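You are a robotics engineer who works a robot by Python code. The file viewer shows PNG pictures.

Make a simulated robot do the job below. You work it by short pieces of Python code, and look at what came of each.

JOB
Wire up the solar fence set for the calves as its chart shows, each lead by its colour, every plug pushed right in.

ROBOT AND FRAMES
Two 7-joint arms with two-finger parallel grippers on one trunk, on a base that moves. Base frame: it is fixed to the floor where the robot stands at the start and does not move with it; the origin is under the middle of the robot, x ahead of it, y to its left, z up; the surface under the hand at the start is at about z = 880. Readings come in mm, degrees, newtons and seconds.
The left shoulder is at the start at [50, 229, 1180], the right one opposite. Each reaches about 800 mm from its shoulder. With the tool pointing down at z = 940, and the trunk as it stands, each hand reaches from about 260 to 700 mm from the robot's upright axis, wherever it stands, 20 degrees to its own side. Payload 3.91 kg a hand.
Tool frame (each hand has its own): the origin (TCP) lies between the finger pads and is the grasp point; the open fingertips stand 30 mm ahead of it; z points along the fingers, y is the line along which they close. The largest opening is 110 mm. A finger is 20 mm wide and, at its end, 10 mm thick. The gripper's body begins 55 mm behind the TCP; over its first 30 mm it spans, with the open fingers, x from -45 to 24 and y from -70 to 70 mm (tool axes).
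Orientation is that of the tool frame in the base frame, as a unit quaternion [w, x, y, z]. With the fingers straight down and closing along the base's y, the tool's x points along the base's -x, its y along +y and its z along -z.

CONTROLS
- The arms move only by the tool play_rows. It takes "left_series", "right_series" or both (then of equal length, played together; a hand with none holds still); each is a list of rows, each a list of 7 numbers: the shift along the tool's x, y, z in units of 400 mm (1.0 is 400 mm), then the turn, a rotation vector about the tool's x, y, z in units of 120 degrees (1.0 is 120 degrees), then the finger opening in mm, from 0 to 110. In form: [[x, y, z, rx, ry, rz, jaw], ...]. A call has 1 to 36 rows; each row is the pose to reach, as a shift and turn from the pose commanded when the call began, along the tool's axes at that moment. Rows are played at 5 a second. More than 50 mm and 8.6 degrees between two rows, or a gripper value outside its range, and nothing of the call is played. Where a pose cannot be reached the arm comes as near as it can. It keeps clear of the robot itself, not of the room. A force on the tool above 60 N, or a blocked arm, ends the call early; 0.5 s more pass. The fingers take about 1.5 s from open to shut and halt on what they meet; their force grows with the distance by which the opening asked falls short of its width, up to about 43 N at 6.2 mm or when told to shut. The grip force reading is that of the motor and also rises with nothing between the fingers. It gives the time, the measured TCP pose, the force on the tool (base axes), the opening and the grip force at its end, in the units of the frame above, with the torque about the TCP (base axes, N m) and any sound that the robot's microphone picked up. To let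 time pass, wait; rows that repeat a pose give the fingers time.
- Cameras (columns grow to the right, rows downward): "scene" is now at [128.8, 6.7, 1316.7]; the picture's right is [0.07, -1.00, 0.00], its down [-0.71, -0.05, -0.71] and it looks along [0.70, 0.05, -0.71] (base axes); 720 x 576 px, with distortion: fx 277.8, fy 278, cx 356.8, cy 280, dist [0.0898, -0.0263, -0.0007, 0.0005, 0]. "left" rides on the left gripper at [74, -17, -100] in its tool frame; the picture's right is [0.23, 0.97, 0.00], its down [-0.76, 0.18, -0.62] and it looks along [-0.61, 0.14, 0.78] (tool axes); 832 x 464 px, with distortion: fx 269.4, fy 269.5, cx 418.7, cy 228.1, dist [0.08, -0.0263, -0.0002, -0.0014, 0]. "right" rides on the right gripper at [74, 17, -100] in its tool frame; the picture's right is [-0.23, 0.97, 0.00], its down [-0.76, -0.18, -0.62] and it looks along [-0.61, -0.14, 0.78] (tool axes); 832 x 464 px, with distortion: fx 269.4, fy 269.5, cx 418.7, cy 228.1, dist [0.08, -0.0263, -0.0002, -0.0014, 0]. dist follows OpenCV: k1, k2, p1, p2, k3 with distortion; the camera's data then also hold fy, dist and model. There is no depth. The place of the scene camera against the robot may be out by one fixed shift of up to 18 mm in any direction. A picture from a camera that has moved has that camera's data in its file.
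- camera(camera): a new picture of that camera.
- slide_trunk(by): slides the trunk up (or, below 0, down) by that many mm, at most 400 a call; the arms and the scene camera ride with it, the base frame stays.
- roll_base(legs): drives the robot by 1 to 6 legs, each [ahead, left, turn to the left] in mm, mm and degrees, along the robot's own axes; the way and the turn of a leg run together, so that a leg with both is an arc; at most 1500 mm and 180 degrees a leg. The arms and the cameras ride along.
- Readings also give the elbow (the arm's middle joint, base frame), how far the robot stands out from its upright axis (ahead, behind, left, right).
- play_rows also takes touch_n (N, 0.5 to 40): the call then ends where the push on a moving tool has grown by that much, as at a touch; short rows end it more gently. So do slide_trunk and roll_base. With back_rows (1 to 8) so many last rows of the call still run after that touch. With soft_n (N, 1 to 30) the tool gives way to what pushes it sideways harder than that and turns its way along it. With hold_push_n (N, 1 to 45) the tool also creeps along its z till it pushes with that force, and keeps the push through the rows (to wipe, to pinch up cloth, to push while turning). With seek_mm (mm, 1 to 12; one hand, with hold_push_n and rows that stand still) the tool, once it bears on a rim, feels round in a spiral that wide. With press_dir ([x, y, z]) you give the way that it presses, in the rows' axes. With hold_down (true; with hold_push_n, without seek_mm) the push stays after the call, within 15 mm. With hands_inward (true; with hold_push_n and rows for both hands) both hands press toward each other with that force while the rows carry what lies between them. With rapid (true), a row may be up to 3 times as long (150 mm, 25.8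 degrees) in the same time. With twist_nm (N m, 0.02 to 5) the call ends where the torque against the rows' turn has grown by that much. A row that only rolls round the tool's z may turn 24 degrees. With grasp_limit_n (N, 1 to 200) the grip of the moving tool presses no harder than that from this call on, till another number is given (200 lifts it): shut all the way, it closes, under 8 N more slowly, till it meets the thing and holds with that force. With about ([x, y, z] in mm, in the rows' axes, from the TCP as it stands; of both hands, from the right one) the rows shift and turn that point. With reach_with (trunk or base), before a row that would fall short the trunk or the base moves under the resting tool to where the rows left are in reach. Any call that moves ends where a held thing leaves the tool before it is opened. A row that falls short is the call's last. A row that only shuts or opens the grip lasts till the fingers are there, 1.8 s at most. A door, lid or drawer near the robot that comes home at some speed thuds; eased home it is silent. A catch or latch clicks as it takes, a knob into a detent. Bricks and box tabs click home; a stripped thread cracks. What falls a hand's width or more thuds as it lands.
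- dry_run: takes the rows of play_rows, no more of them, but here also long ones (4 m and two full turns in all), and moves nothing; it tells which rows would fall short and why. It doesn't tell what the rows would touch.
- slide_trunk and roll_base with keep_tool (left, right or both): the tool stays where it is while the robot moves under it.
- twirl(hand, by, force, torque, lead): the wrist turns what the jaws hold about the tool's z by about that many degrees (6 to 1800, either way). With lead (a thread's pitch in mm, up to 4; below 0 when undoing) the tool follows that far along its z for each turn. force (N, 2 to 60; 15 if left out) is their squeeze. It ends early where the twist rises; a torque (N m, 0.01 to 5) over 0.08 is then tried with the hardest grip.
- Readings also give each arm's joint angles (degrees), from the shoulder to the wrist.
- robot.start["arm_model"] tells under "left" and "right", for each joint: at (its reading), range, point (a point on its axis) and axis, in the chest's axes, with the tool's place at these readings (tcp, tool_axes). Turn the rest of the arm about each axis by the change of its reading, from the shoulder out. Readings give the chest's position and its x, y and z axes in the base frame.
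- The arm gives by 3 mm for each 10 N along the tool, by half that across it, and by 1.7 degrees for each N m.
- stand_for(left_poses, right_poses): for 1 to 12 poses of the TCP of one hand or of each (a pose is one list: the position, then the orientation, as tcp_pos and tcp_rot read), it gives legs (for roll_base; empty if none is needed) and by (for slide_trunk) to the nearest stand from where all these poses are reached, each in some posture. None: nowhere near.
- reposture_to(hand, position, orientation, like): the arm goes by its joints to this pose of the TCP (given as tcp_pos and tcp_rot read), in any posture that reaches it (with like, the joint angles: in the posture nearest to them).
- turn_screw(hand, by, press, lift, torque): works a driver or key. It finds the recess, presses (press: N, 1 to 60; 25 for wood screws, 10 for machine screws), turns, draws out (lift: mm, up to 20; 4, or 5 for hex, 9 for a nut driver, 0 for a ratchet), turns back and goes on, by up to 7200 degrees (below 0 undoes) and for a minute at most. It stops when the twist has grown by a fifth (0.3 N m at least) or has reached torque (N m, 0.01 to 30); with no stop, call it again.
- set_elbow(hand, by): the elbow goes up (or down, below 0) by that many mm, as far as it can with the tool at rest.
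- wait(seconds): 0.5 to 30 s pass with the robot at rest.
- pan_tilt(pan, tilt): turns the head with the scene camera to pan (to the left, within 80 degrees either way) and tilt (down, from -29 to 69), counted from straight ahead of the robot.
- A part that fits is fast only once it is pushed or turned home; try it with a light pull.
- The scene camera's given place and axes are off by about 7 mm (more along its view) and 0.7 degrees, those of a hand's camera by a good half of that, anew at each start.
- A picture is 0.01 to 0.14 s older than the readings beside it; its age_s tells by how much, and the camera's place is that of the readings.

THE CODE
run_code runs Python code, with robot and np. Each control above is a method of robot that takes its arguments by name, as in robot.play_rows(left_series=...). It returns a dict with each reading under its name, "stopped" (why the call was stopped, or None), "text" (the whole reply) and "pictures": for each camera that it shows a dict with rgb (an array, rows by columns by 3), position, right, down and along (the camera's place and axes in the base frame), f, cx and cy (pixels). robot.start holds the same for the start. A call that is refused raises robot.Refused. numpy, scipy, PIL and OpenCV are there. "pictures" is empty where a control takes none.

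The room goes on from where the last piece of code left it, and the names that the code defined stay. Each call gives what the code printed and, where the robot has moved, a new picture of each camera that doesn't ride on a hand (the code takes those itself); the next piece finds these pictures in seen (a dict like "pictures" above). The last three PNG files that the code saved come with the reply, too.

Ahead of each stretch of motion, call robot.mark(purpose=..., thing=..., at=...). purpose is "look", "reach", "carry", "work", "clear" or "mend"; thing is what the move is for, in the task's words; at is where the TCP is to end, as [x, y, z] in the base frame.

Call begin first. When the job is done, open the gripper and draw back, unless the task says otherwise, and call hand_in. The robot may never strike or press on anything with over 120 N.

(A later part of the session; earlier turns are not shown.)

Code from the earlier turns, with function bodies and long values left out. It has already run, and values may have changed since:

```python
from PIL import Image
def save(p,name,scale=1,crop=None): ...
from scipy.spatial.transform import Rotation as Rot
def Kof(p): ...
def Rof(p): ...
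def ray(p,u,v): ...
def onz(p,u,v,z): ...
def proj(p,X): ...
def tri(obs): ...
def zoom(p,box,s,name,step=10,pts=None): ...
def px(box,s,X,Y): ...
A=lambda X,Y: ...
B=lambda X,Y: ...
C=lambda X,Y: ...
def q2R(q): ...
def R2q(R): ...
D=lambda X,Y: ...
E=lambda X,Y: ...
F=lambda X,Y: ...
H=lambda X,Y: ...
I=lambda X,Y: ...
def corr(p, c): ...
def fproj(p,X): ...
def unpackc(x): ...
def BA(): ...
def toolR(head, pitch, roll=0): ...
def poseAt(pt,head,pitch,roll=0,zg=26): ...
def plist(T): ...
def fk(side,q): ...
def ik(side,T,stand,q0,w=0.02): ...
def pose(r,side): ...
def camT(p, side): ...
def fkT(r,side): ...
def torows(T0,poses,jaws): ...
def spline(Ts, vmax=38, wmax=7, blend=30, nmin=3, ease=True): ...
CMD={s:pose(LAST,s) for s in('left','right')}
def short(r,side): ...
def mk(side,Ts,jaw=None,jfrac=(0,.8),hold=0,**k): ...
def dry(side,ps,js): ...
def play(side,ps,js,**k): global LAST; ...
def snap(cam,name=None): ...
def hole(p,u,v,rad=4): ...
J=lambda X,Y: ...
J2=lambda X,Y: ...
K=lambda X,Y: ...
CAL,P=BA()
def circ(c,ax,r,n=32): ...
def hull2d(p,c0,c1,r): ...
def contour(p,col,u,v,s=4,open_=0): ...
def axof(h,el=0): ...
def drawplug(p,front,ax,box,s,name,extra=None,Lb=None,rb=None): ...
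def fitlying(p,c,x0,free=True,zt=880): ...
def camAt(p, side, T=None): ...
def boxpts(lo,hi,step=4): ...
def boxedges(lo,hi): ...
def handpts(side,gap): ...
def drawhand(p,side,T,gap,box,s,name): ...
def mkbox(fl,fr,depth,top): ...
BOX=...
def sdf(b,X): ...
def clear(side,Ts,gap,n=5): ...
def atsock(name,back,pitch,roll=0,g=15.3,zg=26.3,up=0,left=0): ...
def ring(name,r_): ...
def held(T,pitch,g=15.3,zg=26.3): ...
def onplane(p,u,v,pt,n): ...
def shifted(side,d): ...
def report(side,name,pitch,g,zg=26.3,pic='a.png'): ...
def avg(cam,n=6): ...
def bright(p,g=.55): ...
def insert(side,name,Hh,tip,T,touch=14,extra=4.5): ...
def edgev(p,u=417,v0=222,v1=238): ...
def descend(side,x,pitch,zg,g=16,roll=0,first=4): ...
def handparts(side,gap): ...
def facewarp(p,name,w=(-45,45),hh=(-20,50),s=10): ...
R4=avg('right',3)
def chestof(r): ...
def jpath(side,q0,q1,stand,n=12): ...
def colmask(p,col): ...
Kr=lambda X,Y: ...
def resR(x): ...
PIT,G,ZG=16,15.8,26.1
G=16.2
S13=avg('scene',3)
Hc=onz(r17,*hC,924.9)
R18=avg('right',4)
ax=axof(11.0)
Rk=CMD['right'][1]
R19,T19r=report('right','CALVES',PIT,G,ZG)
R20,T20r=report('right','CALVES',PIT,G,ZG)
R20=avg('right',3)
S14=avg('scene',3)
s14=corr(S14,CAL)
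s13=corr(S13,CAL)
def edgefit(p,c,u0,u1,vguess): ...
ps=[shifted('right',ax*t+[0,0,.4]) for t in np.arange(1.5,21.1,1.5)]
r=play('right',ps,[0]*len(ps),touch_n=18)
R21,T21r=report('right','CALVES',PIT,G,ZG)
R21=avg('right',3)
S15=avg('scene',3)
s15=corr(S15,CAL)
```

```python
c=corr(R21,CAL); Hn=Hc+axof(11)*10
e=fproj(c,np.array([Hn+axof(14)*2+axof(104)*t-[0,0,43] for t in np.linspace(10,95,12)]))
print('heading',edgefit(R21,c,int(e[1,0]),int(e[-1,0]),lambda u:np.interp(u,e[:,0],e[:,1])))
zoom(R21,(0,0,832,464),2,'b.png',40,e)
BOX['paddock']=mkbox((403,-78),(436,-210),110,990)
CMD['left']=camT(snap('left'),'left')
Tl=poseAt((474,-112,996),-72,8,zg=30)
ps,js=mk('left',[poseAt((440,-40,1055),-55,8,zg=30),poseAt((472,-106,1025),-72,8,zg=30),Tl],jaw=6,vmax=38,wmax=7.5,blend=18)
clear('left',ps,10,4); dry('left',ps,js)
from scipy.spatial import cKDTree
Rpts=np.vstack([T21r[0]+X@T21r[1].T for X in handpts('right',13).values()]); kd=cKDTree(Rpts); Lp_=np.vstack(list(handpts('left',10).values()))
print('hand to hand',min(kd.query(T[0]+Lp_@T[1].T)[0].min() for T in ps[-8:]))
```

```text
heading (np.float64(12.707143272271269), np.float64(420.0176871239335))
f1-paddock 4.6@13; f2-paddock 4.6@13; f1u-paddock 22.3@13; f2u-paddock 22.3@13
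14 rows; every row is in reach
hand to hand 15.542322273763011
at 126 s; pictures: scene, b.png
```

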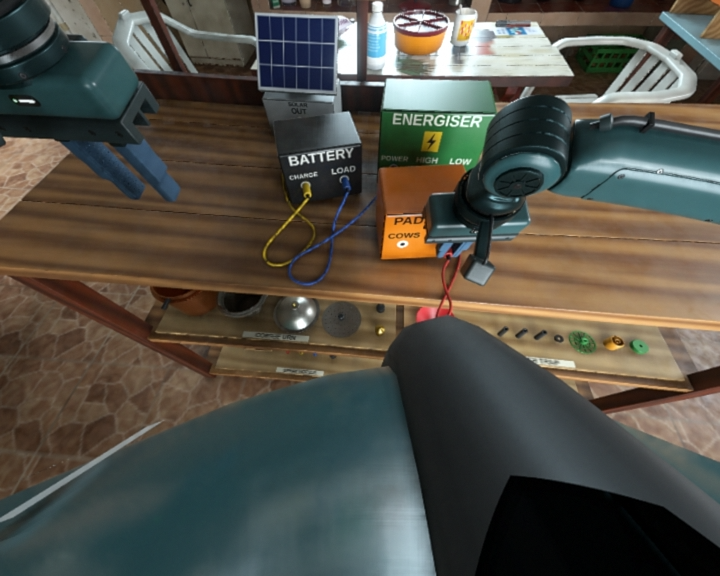

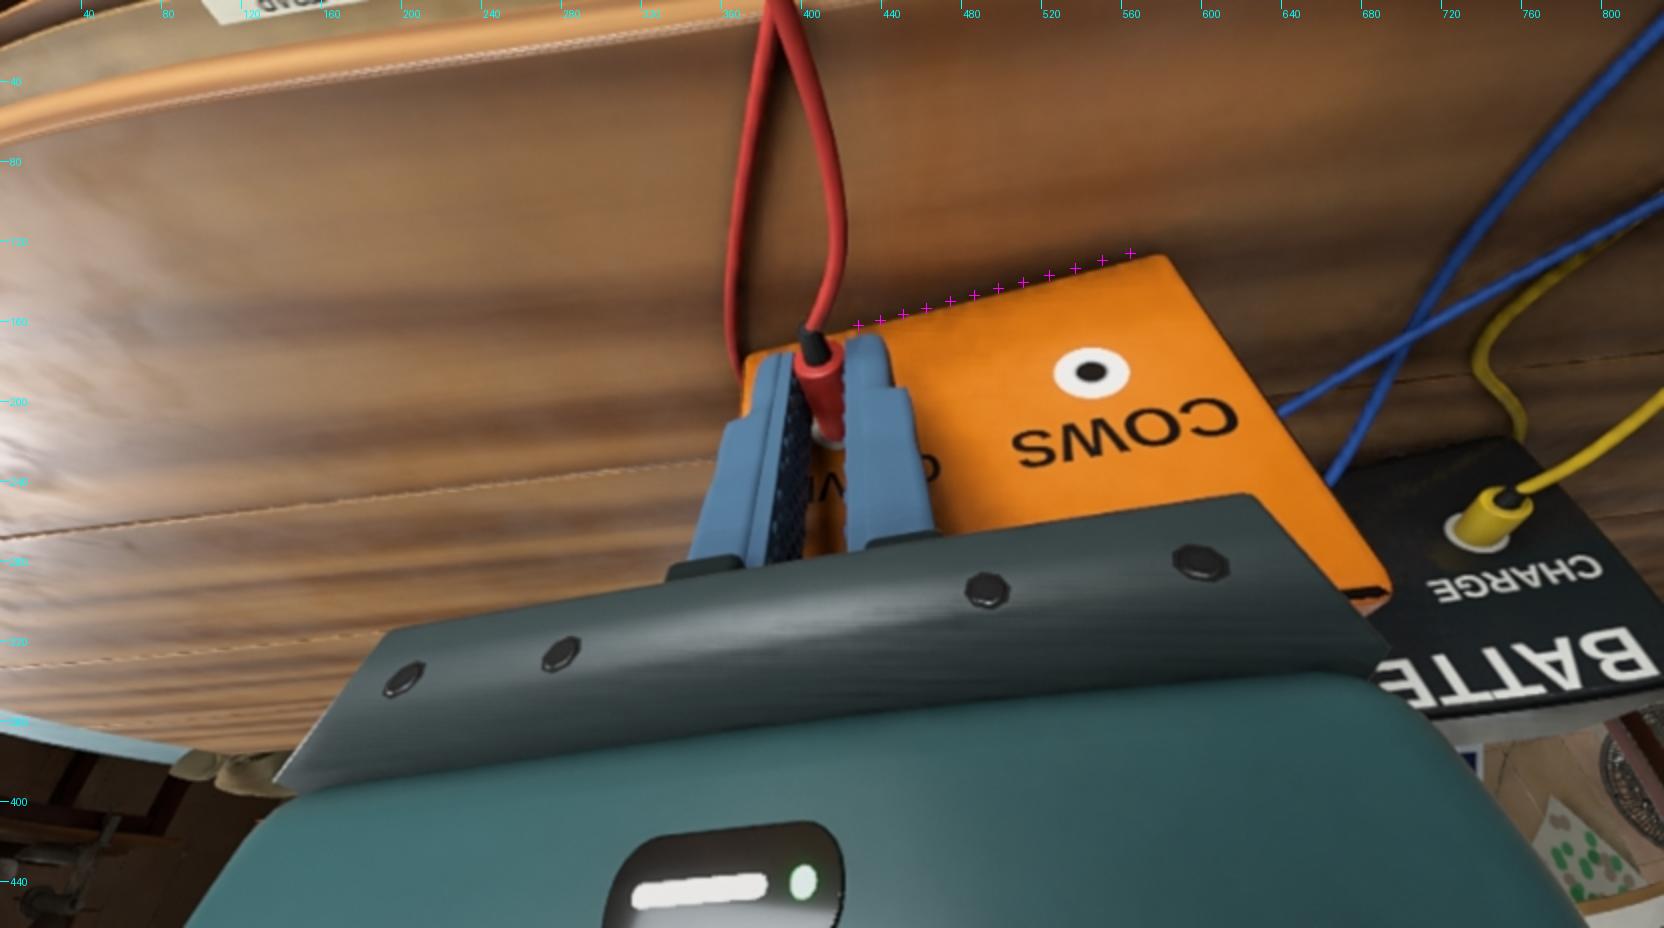

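```python
BOX['paddock']=mkbox((403,-78),(433,-211),110,990)
Tl=poseAt((490,-112,997),-80,16,zg=30)
ps,js=mk('left',[poseAt((450,-20,1058),-58,14,zg=30),poseAt((488,-100,1030),-80,16,zg=30),Tl],jaw=6,vmax=38,wmax=7.5,blend=18)
clear('left',ps,10,4); d=robot.dry_run(left_series=torows(CMD['left'],ps,js))['text']; print(d)
hh=min(kd.query(T[0]+Lp_@T[1].T)[0].min() for T in ps[-9:]); print('hand to hand',hh)
if hh>28 and 'every row is in reach' in d:
    robot.mark(purpose='reach',thing='paddock box, to steady it',at=[float(v) for v in Tl[0]])
    r=play('left',ps,js); print('right',r['right_tcp_pos'],r['right_ft_force'])
    robot.mark(purpose='work',thing='paddock box, hold it down',at=[float(v) for v in Tl[0]-[0,0,5]])
    down=CMD['left'][1].T@np.array([0,0,-1.])
    r=play('left',[CMD['left']]*6,[6]*6,hold_push_n=22,hold_down=True,press_dir=[float(v) for v in down]); print('right',r['right_tcp_pos'],r['right_ft_force'])
    edgev(avg('right',3),417,214,230)
```

```text
f1-paddock 4.2@14; f2-paddock 4.2@14; f1u-paddock 21.3@14; f2u-paddock 21.3@14
every row is in reach
hand to hand 31.807920914845663
t 129.3 stopped: None | pos [485.4, -105.0, 1025.3] F [0.7, 0.1, -0.4] T [0.01, -0.01, -0.01] gap 6.7 grip 0.0 q [83.8, 10.7, -77.2, 75.0, 87.3, -84.9, -23.0] elbow [299.1, 184.2, 1160.8] chest [-27.9, -119.5, 1189.6]
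    left joints allow a turn about the tool's z of: [140.0, -190.0]
    stops so far: 1
    err to aim [-3.2 -1.1 -0.5] [ 0.  -0.1 -0.1]
right [401.0, -182.8, 949.7] [-6.8, -1.8, 0.7]
t 130.7 stopped: None | pos [484.9, -105.0, 1023.7] F [-2.0, 2.7, 23.1] T [0.07, 0.15, -0.01] gap 6.7 grip 0.7 q [83.3, 11.0, -77.1, 75.2, 86.8, -84.4, -23.3] elbow [300.1, 186.4, 1157.2] chest [-31.0, -121.1, 1189.3]
    left_mean force: [-1.86, 1.88, 16.23]
    right_mean force: [-3.99, -2.56, -0.19]
    left joints allow a turn about the tool's z of: [140.0, -190.0]
    stops so far: 1
    err to aim [-3.7 -1.1 -2.1] [-0.4 -0.5 -0.2]
right [400.9, -182.7, 949.6] [-2.2, -1.6, -0.6]
214:102,34,31 215:103,36,32 216:102,35,32 217:99,33,30 218:95,33,30 219:88,33,30 220:83,44,41 221:85,64,61 222:83,74,69 223:83,75,68 224:81,65,54 225:68,41,23 226:68,33,8 227:72,34,5 228:74,35,4 229:75,35,4
at 131 s; pictures: scene
```

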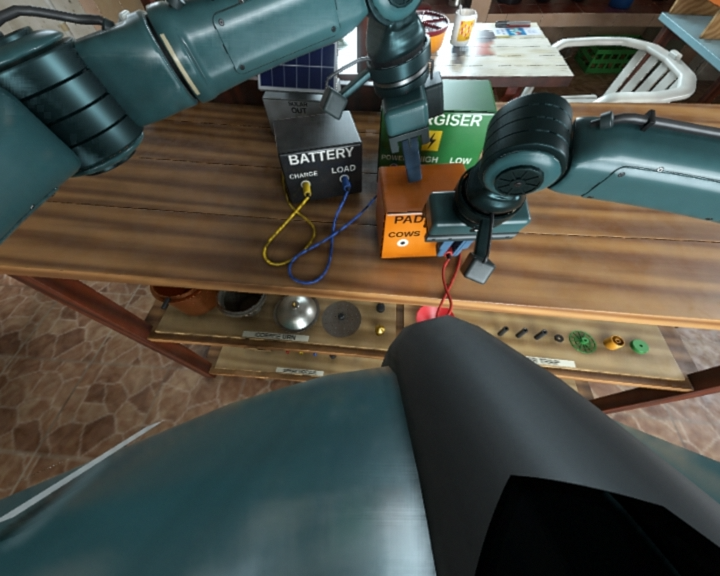

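```python
ax=axof(12.5); fpt=held(CMD['right'],PIT,G,ZG)[0]
def rotabout(T,pt,deg,d):
    R=Rot.from_euler('z',deg,degrees=True).as_matrix(); return (pt+R@(T[0]-pt)+d,R@T[1])
robot.mark(purpose='work',thing='red plug home in PADDOCK CALVES',at=[float(x) for x in T21r[0]+ax])
ps=[rotabout(CMD['right'],fpt,min(1.2,.6*(i+1)),ax*t) for i,t in enumerate([1.2,2.5,3.8,5,6.2,7.4,8.4,8.4,8.4])]
r=play('right',ps,[0]*len(ps),touch_n=15)
CMD['right']=(CMD['right'][0],ps[-1][1])
print('left',r['left_tcp_pos'],r['left_ft_force'])
R22=avg('right',3); edgev(R22,417,214,230); zoom(bright(R22,.7),(380,160,460,250),10,'a.png')
```

```text
t 132.5 stopped: stopped in row 6 (right hand): the force on the tool changed by as much as was asked; the commanded pose now lies on the row's line, as far along as the tool got | pos [401.9, -183.5, 949.2] F [-0.8, -2.8, 0.1] T [-0.08, 0.06, -0.07] gap 12.3 grip 43.0 q [72.9, 37.9, -82.2, 118.3, 62.3, -89.8, 72.4] elbow [311.0, -490.3, 1116.8] chest [-30.6, -121.2, 1189.3]
    right joints allow a turn about the tool's z of: [120.0, -250.0]
    stops so far: 1
    stopped in row 6 (right hand): the force on the tool changed by as much as was asked; the commanded pose now lies on the row's line, as far along as the tool got
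    err to aim [-9.9 -3.  -0.4] [-0.6  0.7 -0.1]
left [485.3, -105.0, 1023.7] [-2.9, 1.6, 22.3]
214:103,33,30 215:104,34,31 216:102,34,31 217:100,33,30 218:96,32,30 219:87,32,29 220:85,45,42 221:91,69,65 222:91,81,75 223:91,79,69 224:81,59,43 225:74,41,15 226:77,38,7 227:81,39,5 228:82,39,4 229:84,40,5
at 133 s; pictures: scene, a.png
```

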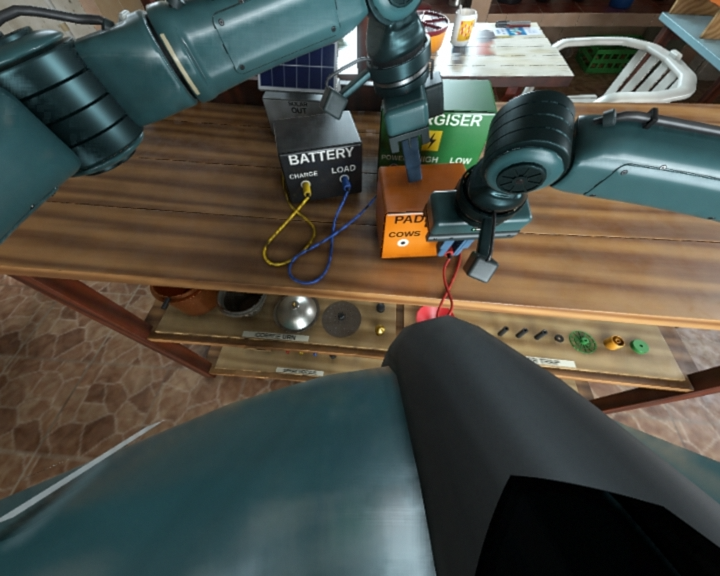

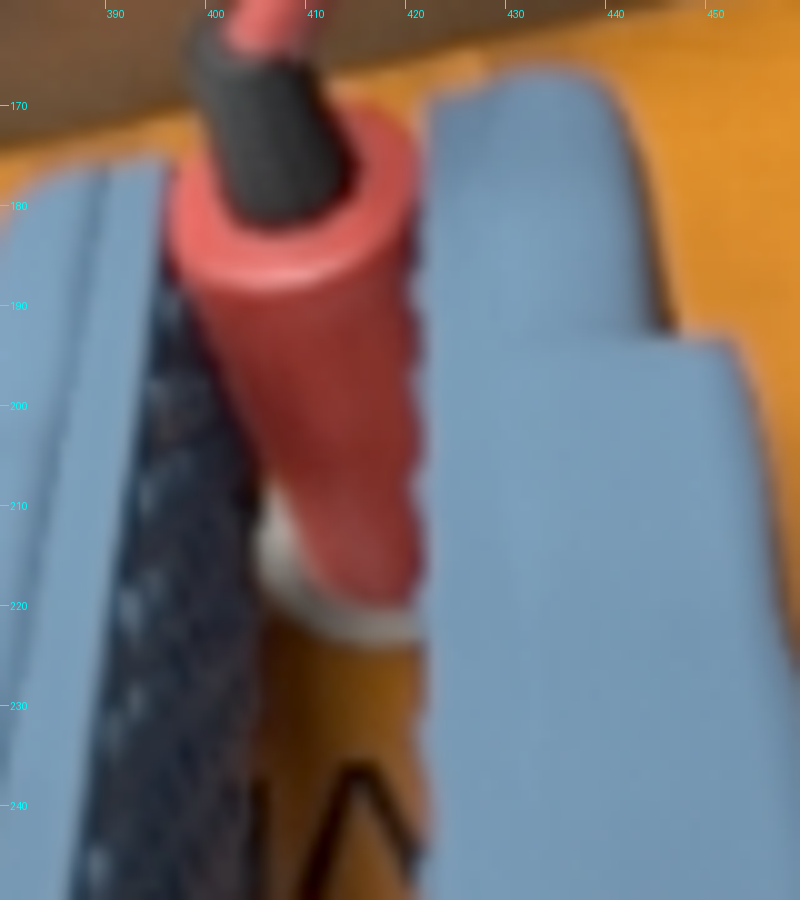

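```python
robot.mark(purpose='work',thing='red plug in PADDOCK CALVES, light pull',at=[float(x) for x in CMD['right'][0]])
r=play('right',[shifted('right',-ax*t) for t in (1.2,1.2,1.2)],[0]*3)
edgev(avg('right',3),417,214,230)
```

```text
t 133.4 stopped: None | pos [401.7, -183.5, 948.9] F [1.8, -1.9, -2.9] T [-0.07, 0.12, -0.08] gap 12.3 grip 43.5 q [72.8, 38.0, -82.2, 118.7, 61.7, -89.7, 72.7] elbow [307.8, -491.2, 1115.4] chest [-30.1, -119.0, 1190.1]
    left_mean force: [-3.09, 2.2, 22.59]
    right_mean force: [1.39, -2.97, -3.42]
    right joints allow a turn about the tool's z of: [120.0, -250.0]
    stops so far: 1
    err to aim [ 1.   0.3 -0.3] [-0.6  0.2 -0.1]
214:109,37,34 215:110,38,35 216:109,37,34 217:107,37,34 218:103,36,32 219:95,36,33 220:91,50,46 221:96,75,70 222:95,86,81 223:95,87,79 224:91,73,61 225:77,47,26 226:78,39,9 227:82,40,5 228:84,41,5 229:85,42,7
at 133 s; pictures: scene
```

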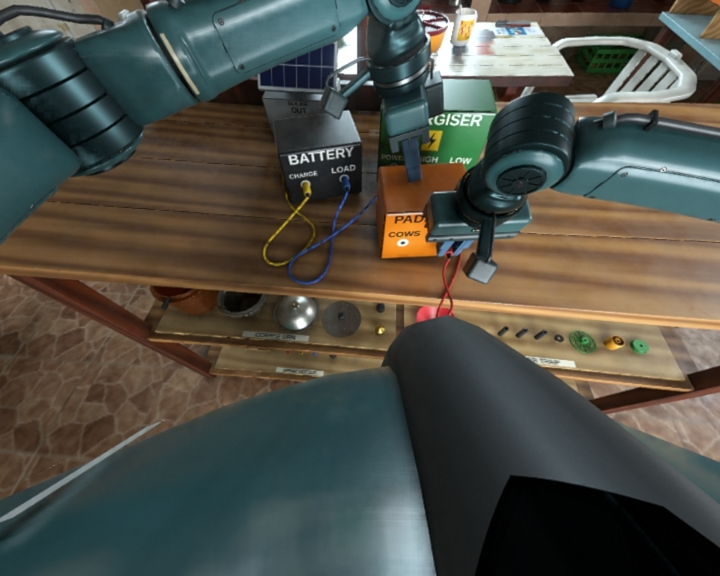

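```python
robot.mark(purpose='clear',thing='red plug in PADDOCK CALVES',at=[float(x) for x in CMD['right'][0]+[-20,0,70]])
T_=shifted('right',ax*4.5+[0,0,-.6]-axof(102.5)*.4)
r=play('right',[shifted('right',ax*2.4+[0,0,-.4]),T_,T_,shifted('right',ax*1.5+[0,0,-.6])],[0,0,0,30])
R23=avg('right',3); zoom(bright(R23,.7),(370,150,470,250),9,'a.png')
```

```text
t 135.5 stopped: None | pos [402.3, -183.3, 949.6] F [-0.1, -0.5, 0.5] T [0.0, -0.02, 0.0] gap 30.2 grip 0.1 q [72.8, 37.8, -82.2, 118.5, 61.3, -89.6, 72.6] elbow [307.8, -491.2, 1115.4] chest [-30.4, -118.7, 1190.1]
    right joints allow a turn about the tool's z of: [120.0, -250.0]
    stops so far: 1
    err to aim [0.1 0.1 1. ] [-0.4 -0.1  0. ]
at 135 s; pictures: scene, a.png
```

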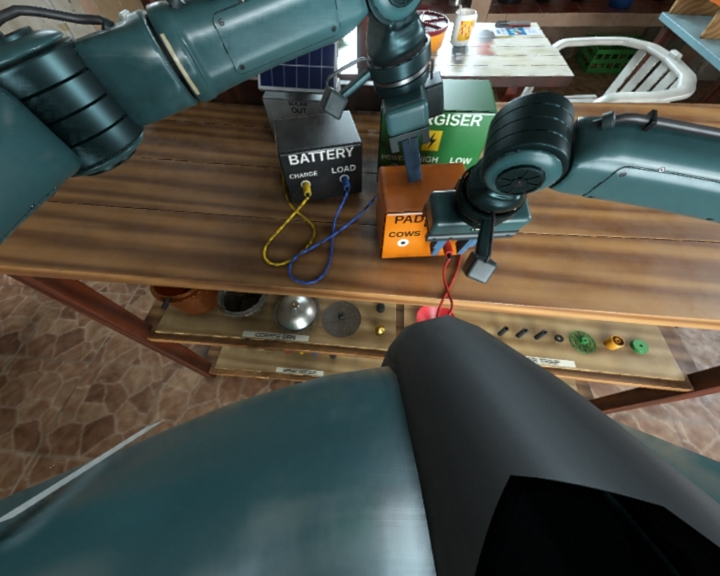

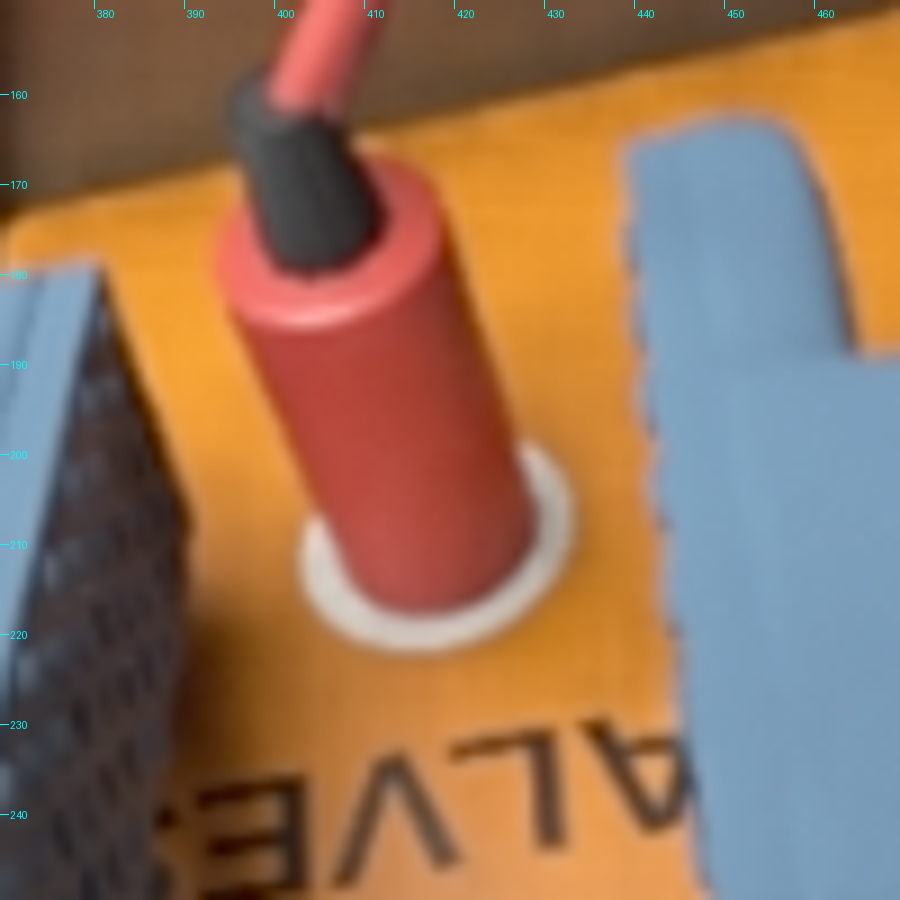

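```python
CMD['left']=camT(snap('left'),'left')
TR_=poseAt((440,-385,1100),20,5); TL_=poseAt((400,150,1120),-15,5)
pr=spline([CMD['right'],shifted('right',[-18,-6,75]),TR_],vmax=36,blend=22); pl_=spline([CMD['left'],shifted('left',[-2,12,50]),TL_],vmax=36,wmax=7,blend=18)
n=max(len(pr),len(pl_)); pr+=[pr[-1]]*(n-len(pr)); pl_+=[pl_[-1]]*(n-len(pl_))
jr=[float(30+80*np.clip((i-3)/(n-5),0,1)) for i in range(n)]; jl=[float(6+104*np.clip((i-2)/(n-4),0,1)) for i in range(n)]
clear('right',pr[:4],30,3); clear('right',pr[4:],110,3); clear('left',pl_[3:],110,3)
rows=dict(left_series=torows(CMD['left'],pl_,jl),right_series=torows(CMD['right'],pr,jr))
d=robot.dry_run(**rows)['text']; print(d)
if 'every row is in reach' in d:
    robot.mark(purpose='clear',thing='solar fence set',at=[float(v) for v in TR_[0]])
    r=robot.play_rows(**rows); LAST=r; short(r,'left'); short(r,'right')
    Lf=avg('left',4); Rf=avg('right',4); Sf=avg('scene',4)
    zoom(bright(Lf,.75),(0,0,832,464),2,'a.png',40); zoom(bright(Rf,.75),(0,0,832,464),2,'b.png',40); zoom(Sf,(230,60,530,330),5,'c.png',20)
```

```text
f1-paddock 8.8@0; f2-paddock 9.1@0; f1u-paddock 12.7@0
f1-paddock 41.5@0; f1u-paddock 58.1@0; f2-paddock 84.2@0
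f2-paddock 65.3@0; f1-paddock 68.4@0; f1-energiser 69.8@0
every row is in reach
t 139.1 stopped: None | pos [398.6, 149.4, 1135.6] F [-0.3, -0.4, 0.4] T [-0.02, 0.02, -0.01] gap 110.0 grip 0.1 q [96.7, 49.3, -74.3, 103.2, 96.7, -105.4, 34.0] elbow [188.1, 357.9, 1220.3] chest [-28.3, -120.7, 1191.2]
    left joints allow a turn about the tool's z of: [200.0, -140.0]
    right joints allow a turn about the tool's z of: [140.0, -200.0]
    stops so far: 1
t 139.1 stopped: None | pos [440.2, -383.5, 1129.1] F [-0.1, 0.5, -0.7] T [0.0, 0.03, -0.01] gap 109.9 grip 0.1 q [88.3, 61.8, -64.2, 105.3, 93.1, -109.7, 29.3] elbow [235.5, -588.9, 1196.2] chest [-28.3, -120.7, 1191.2]
    left joints allow a turn about the tool's z of: [200.0, -140.0]
    right joints allow a turn about the tool's z of: [140.0, -200.0]
    stops so far: 1
at 139 s; pictures: scene, a.png, b.png, c.png
```

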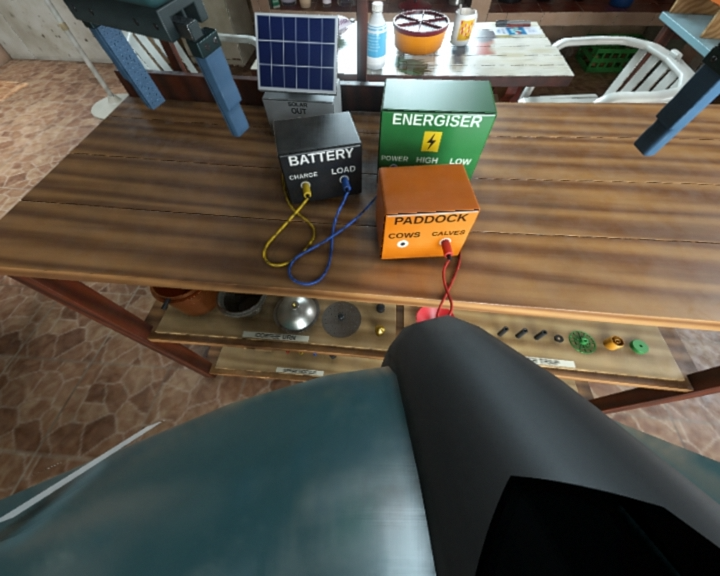

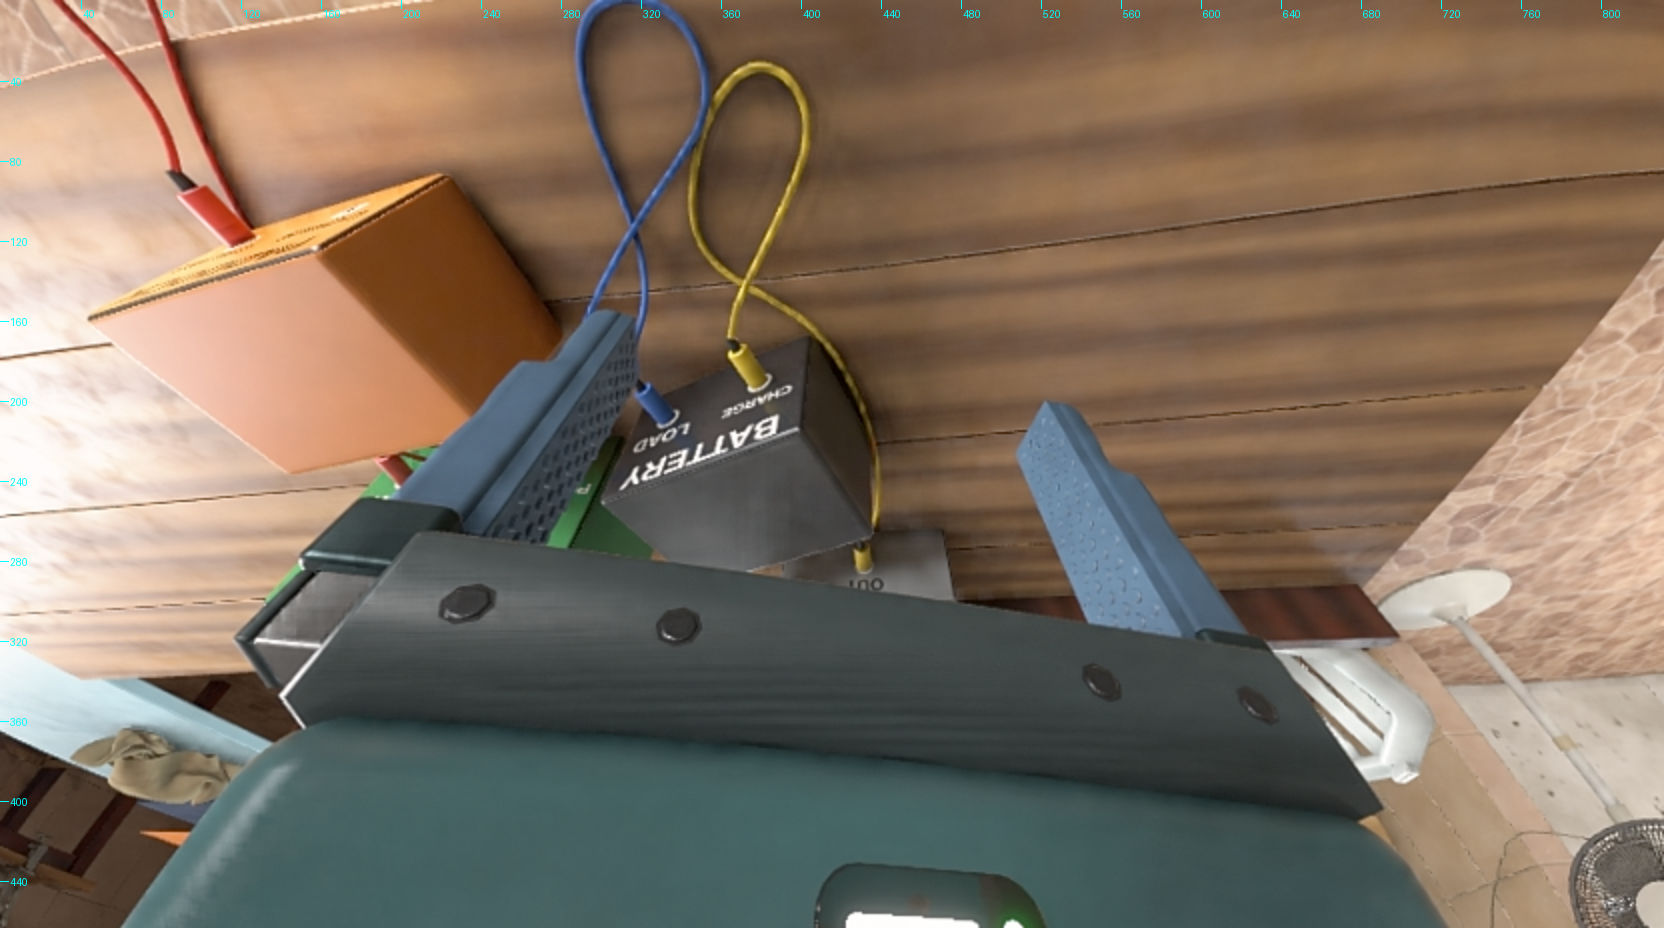

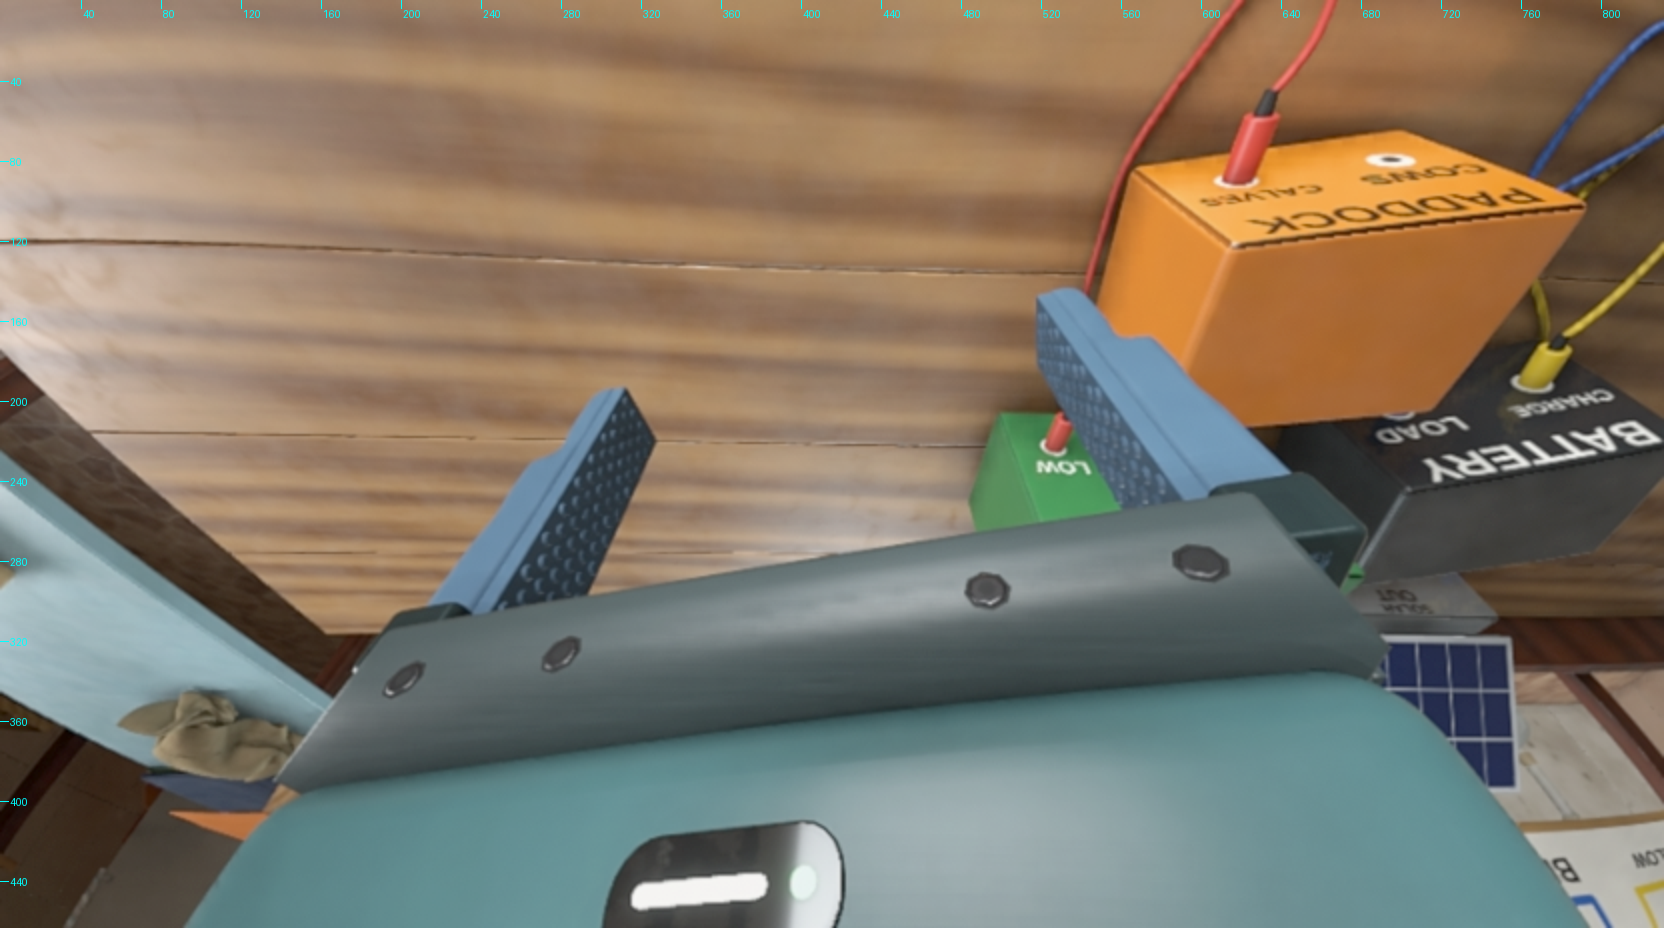

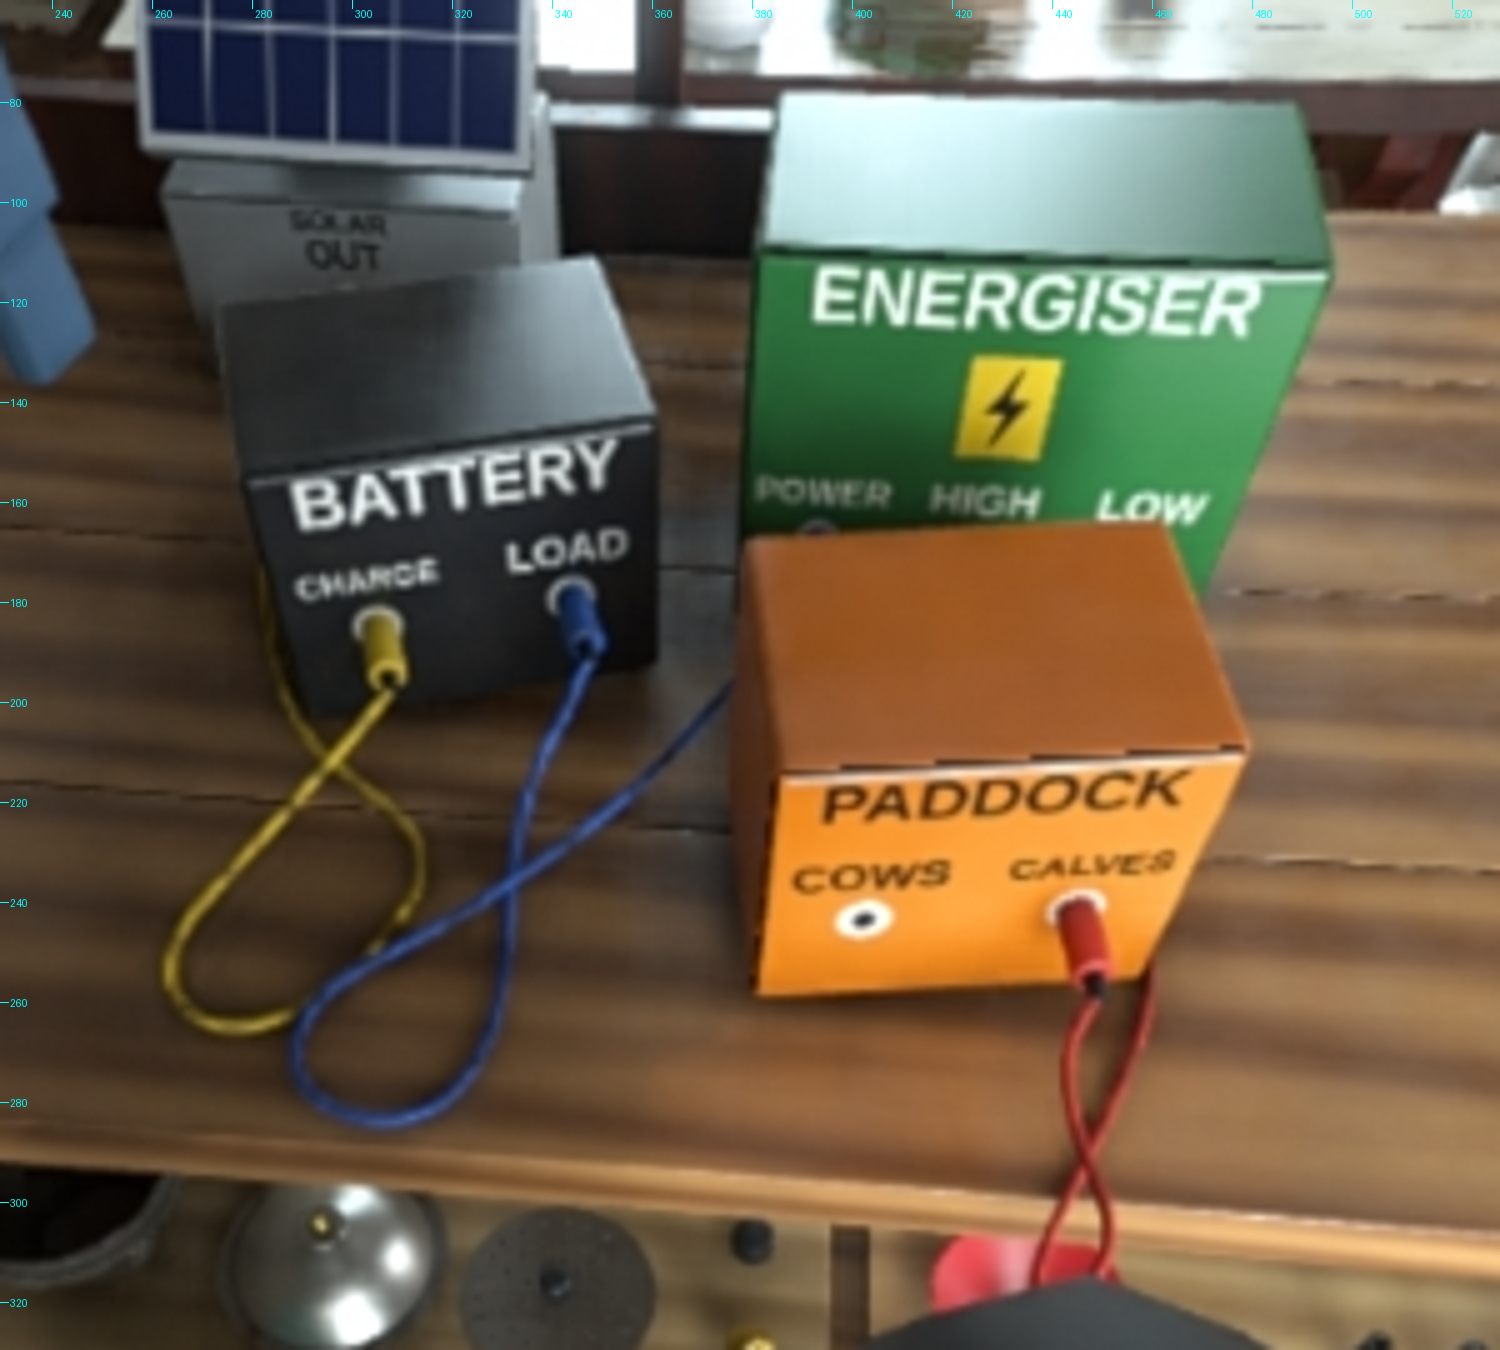

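```python
sf=corr(Sf,CAL)
def tile(p,box,s): return np.array(Image.fromarray(bright(p,.6)['rgb']).crop(box).resize((480,480),Image.BICUBIC))
Image.fromarray(np.vstack([np.hstack([tile(Sf,(378,150,408,180),16),tile(R4,(735,130,795,190),8),tile(Rf,(505,195,553,243),10)]),np.hstack([tile(Lf,(412,260,452,300),12),tile(Lf,(310,160,400,250),6),tile(Rf,(590,40,660,110),7)])])).save('a.png')
Z=lambda X,Y:px((230,60),5,X,Y)
for k,uv in (('pad_ftl',Z(780,776)),('pad_ftr',Z(1247,748)),('en_ftl',Z(757,250)),('en_ftr',Z(1332,270)),('bat_ftl',Z(248,482)),('bat_ftr',Z(655,422))):
    print(k,onz(sf,*uv,P[k][2])-P[k])
print('solar top right',onz(sf,*Z(518,208),965.4)-[740,78.1,965.4])
```

```text
pad_ftl [6.1 0.4 0. ]
pad_ftr [13.2  0.8  0. ]
en_ftl [3.9 3.3 0. ]
en_ftr [1.6 0.9 0. ]
bat_ftl [0.3 0.6 0. ]
bat_ftr [0.9 0.4 0. ]
solar top right [5.9 0.8 0. ]
at 139 s; pictures: a.png
```

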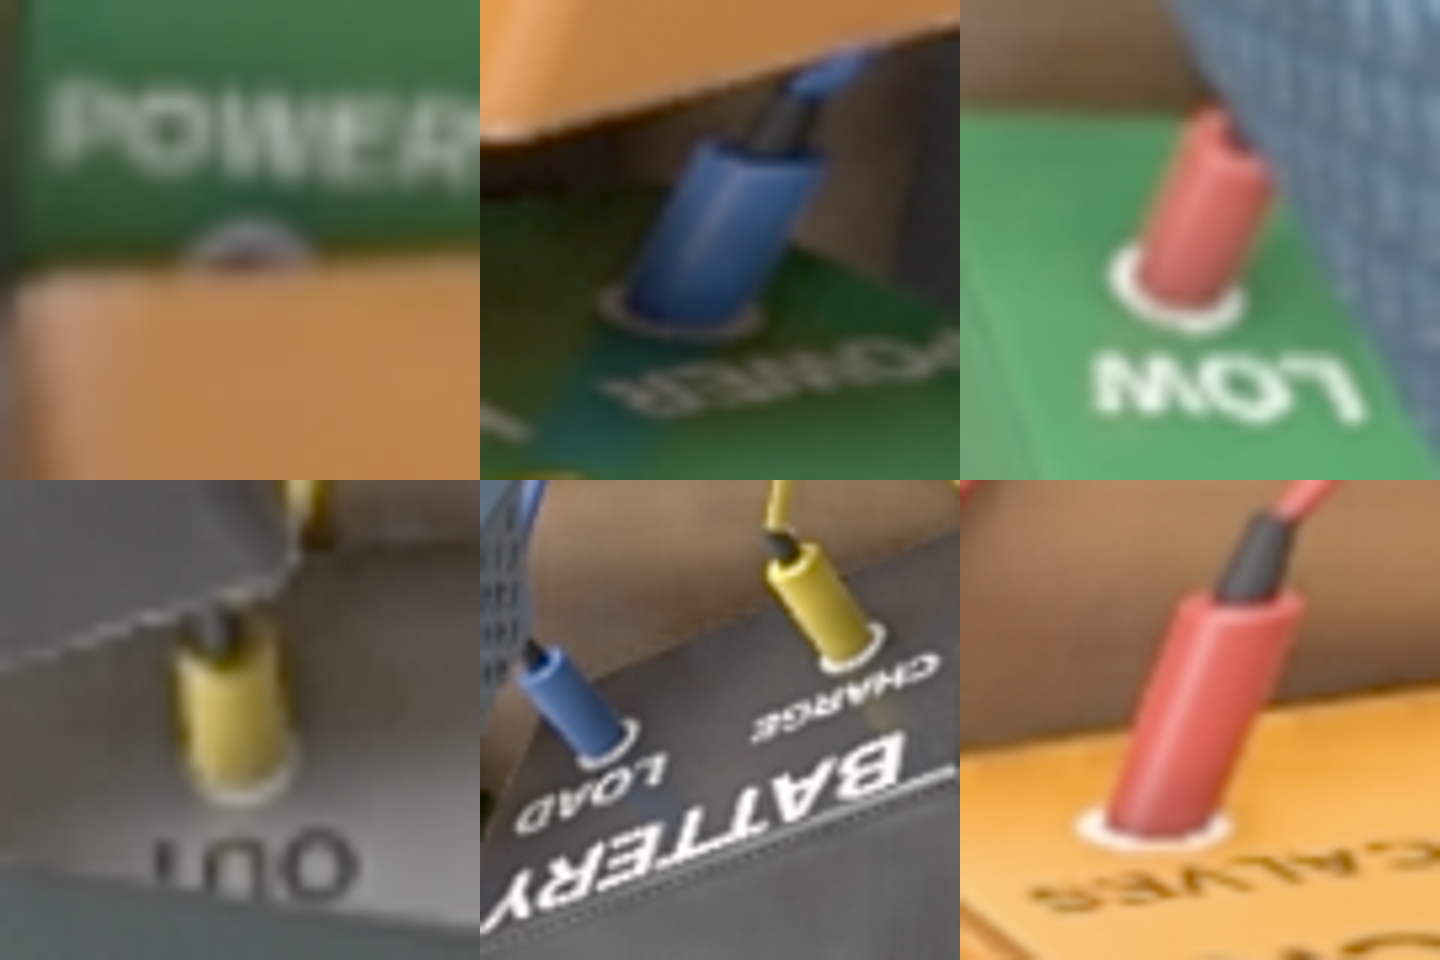

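Request:
hand_in()

```text
Handed in.
```

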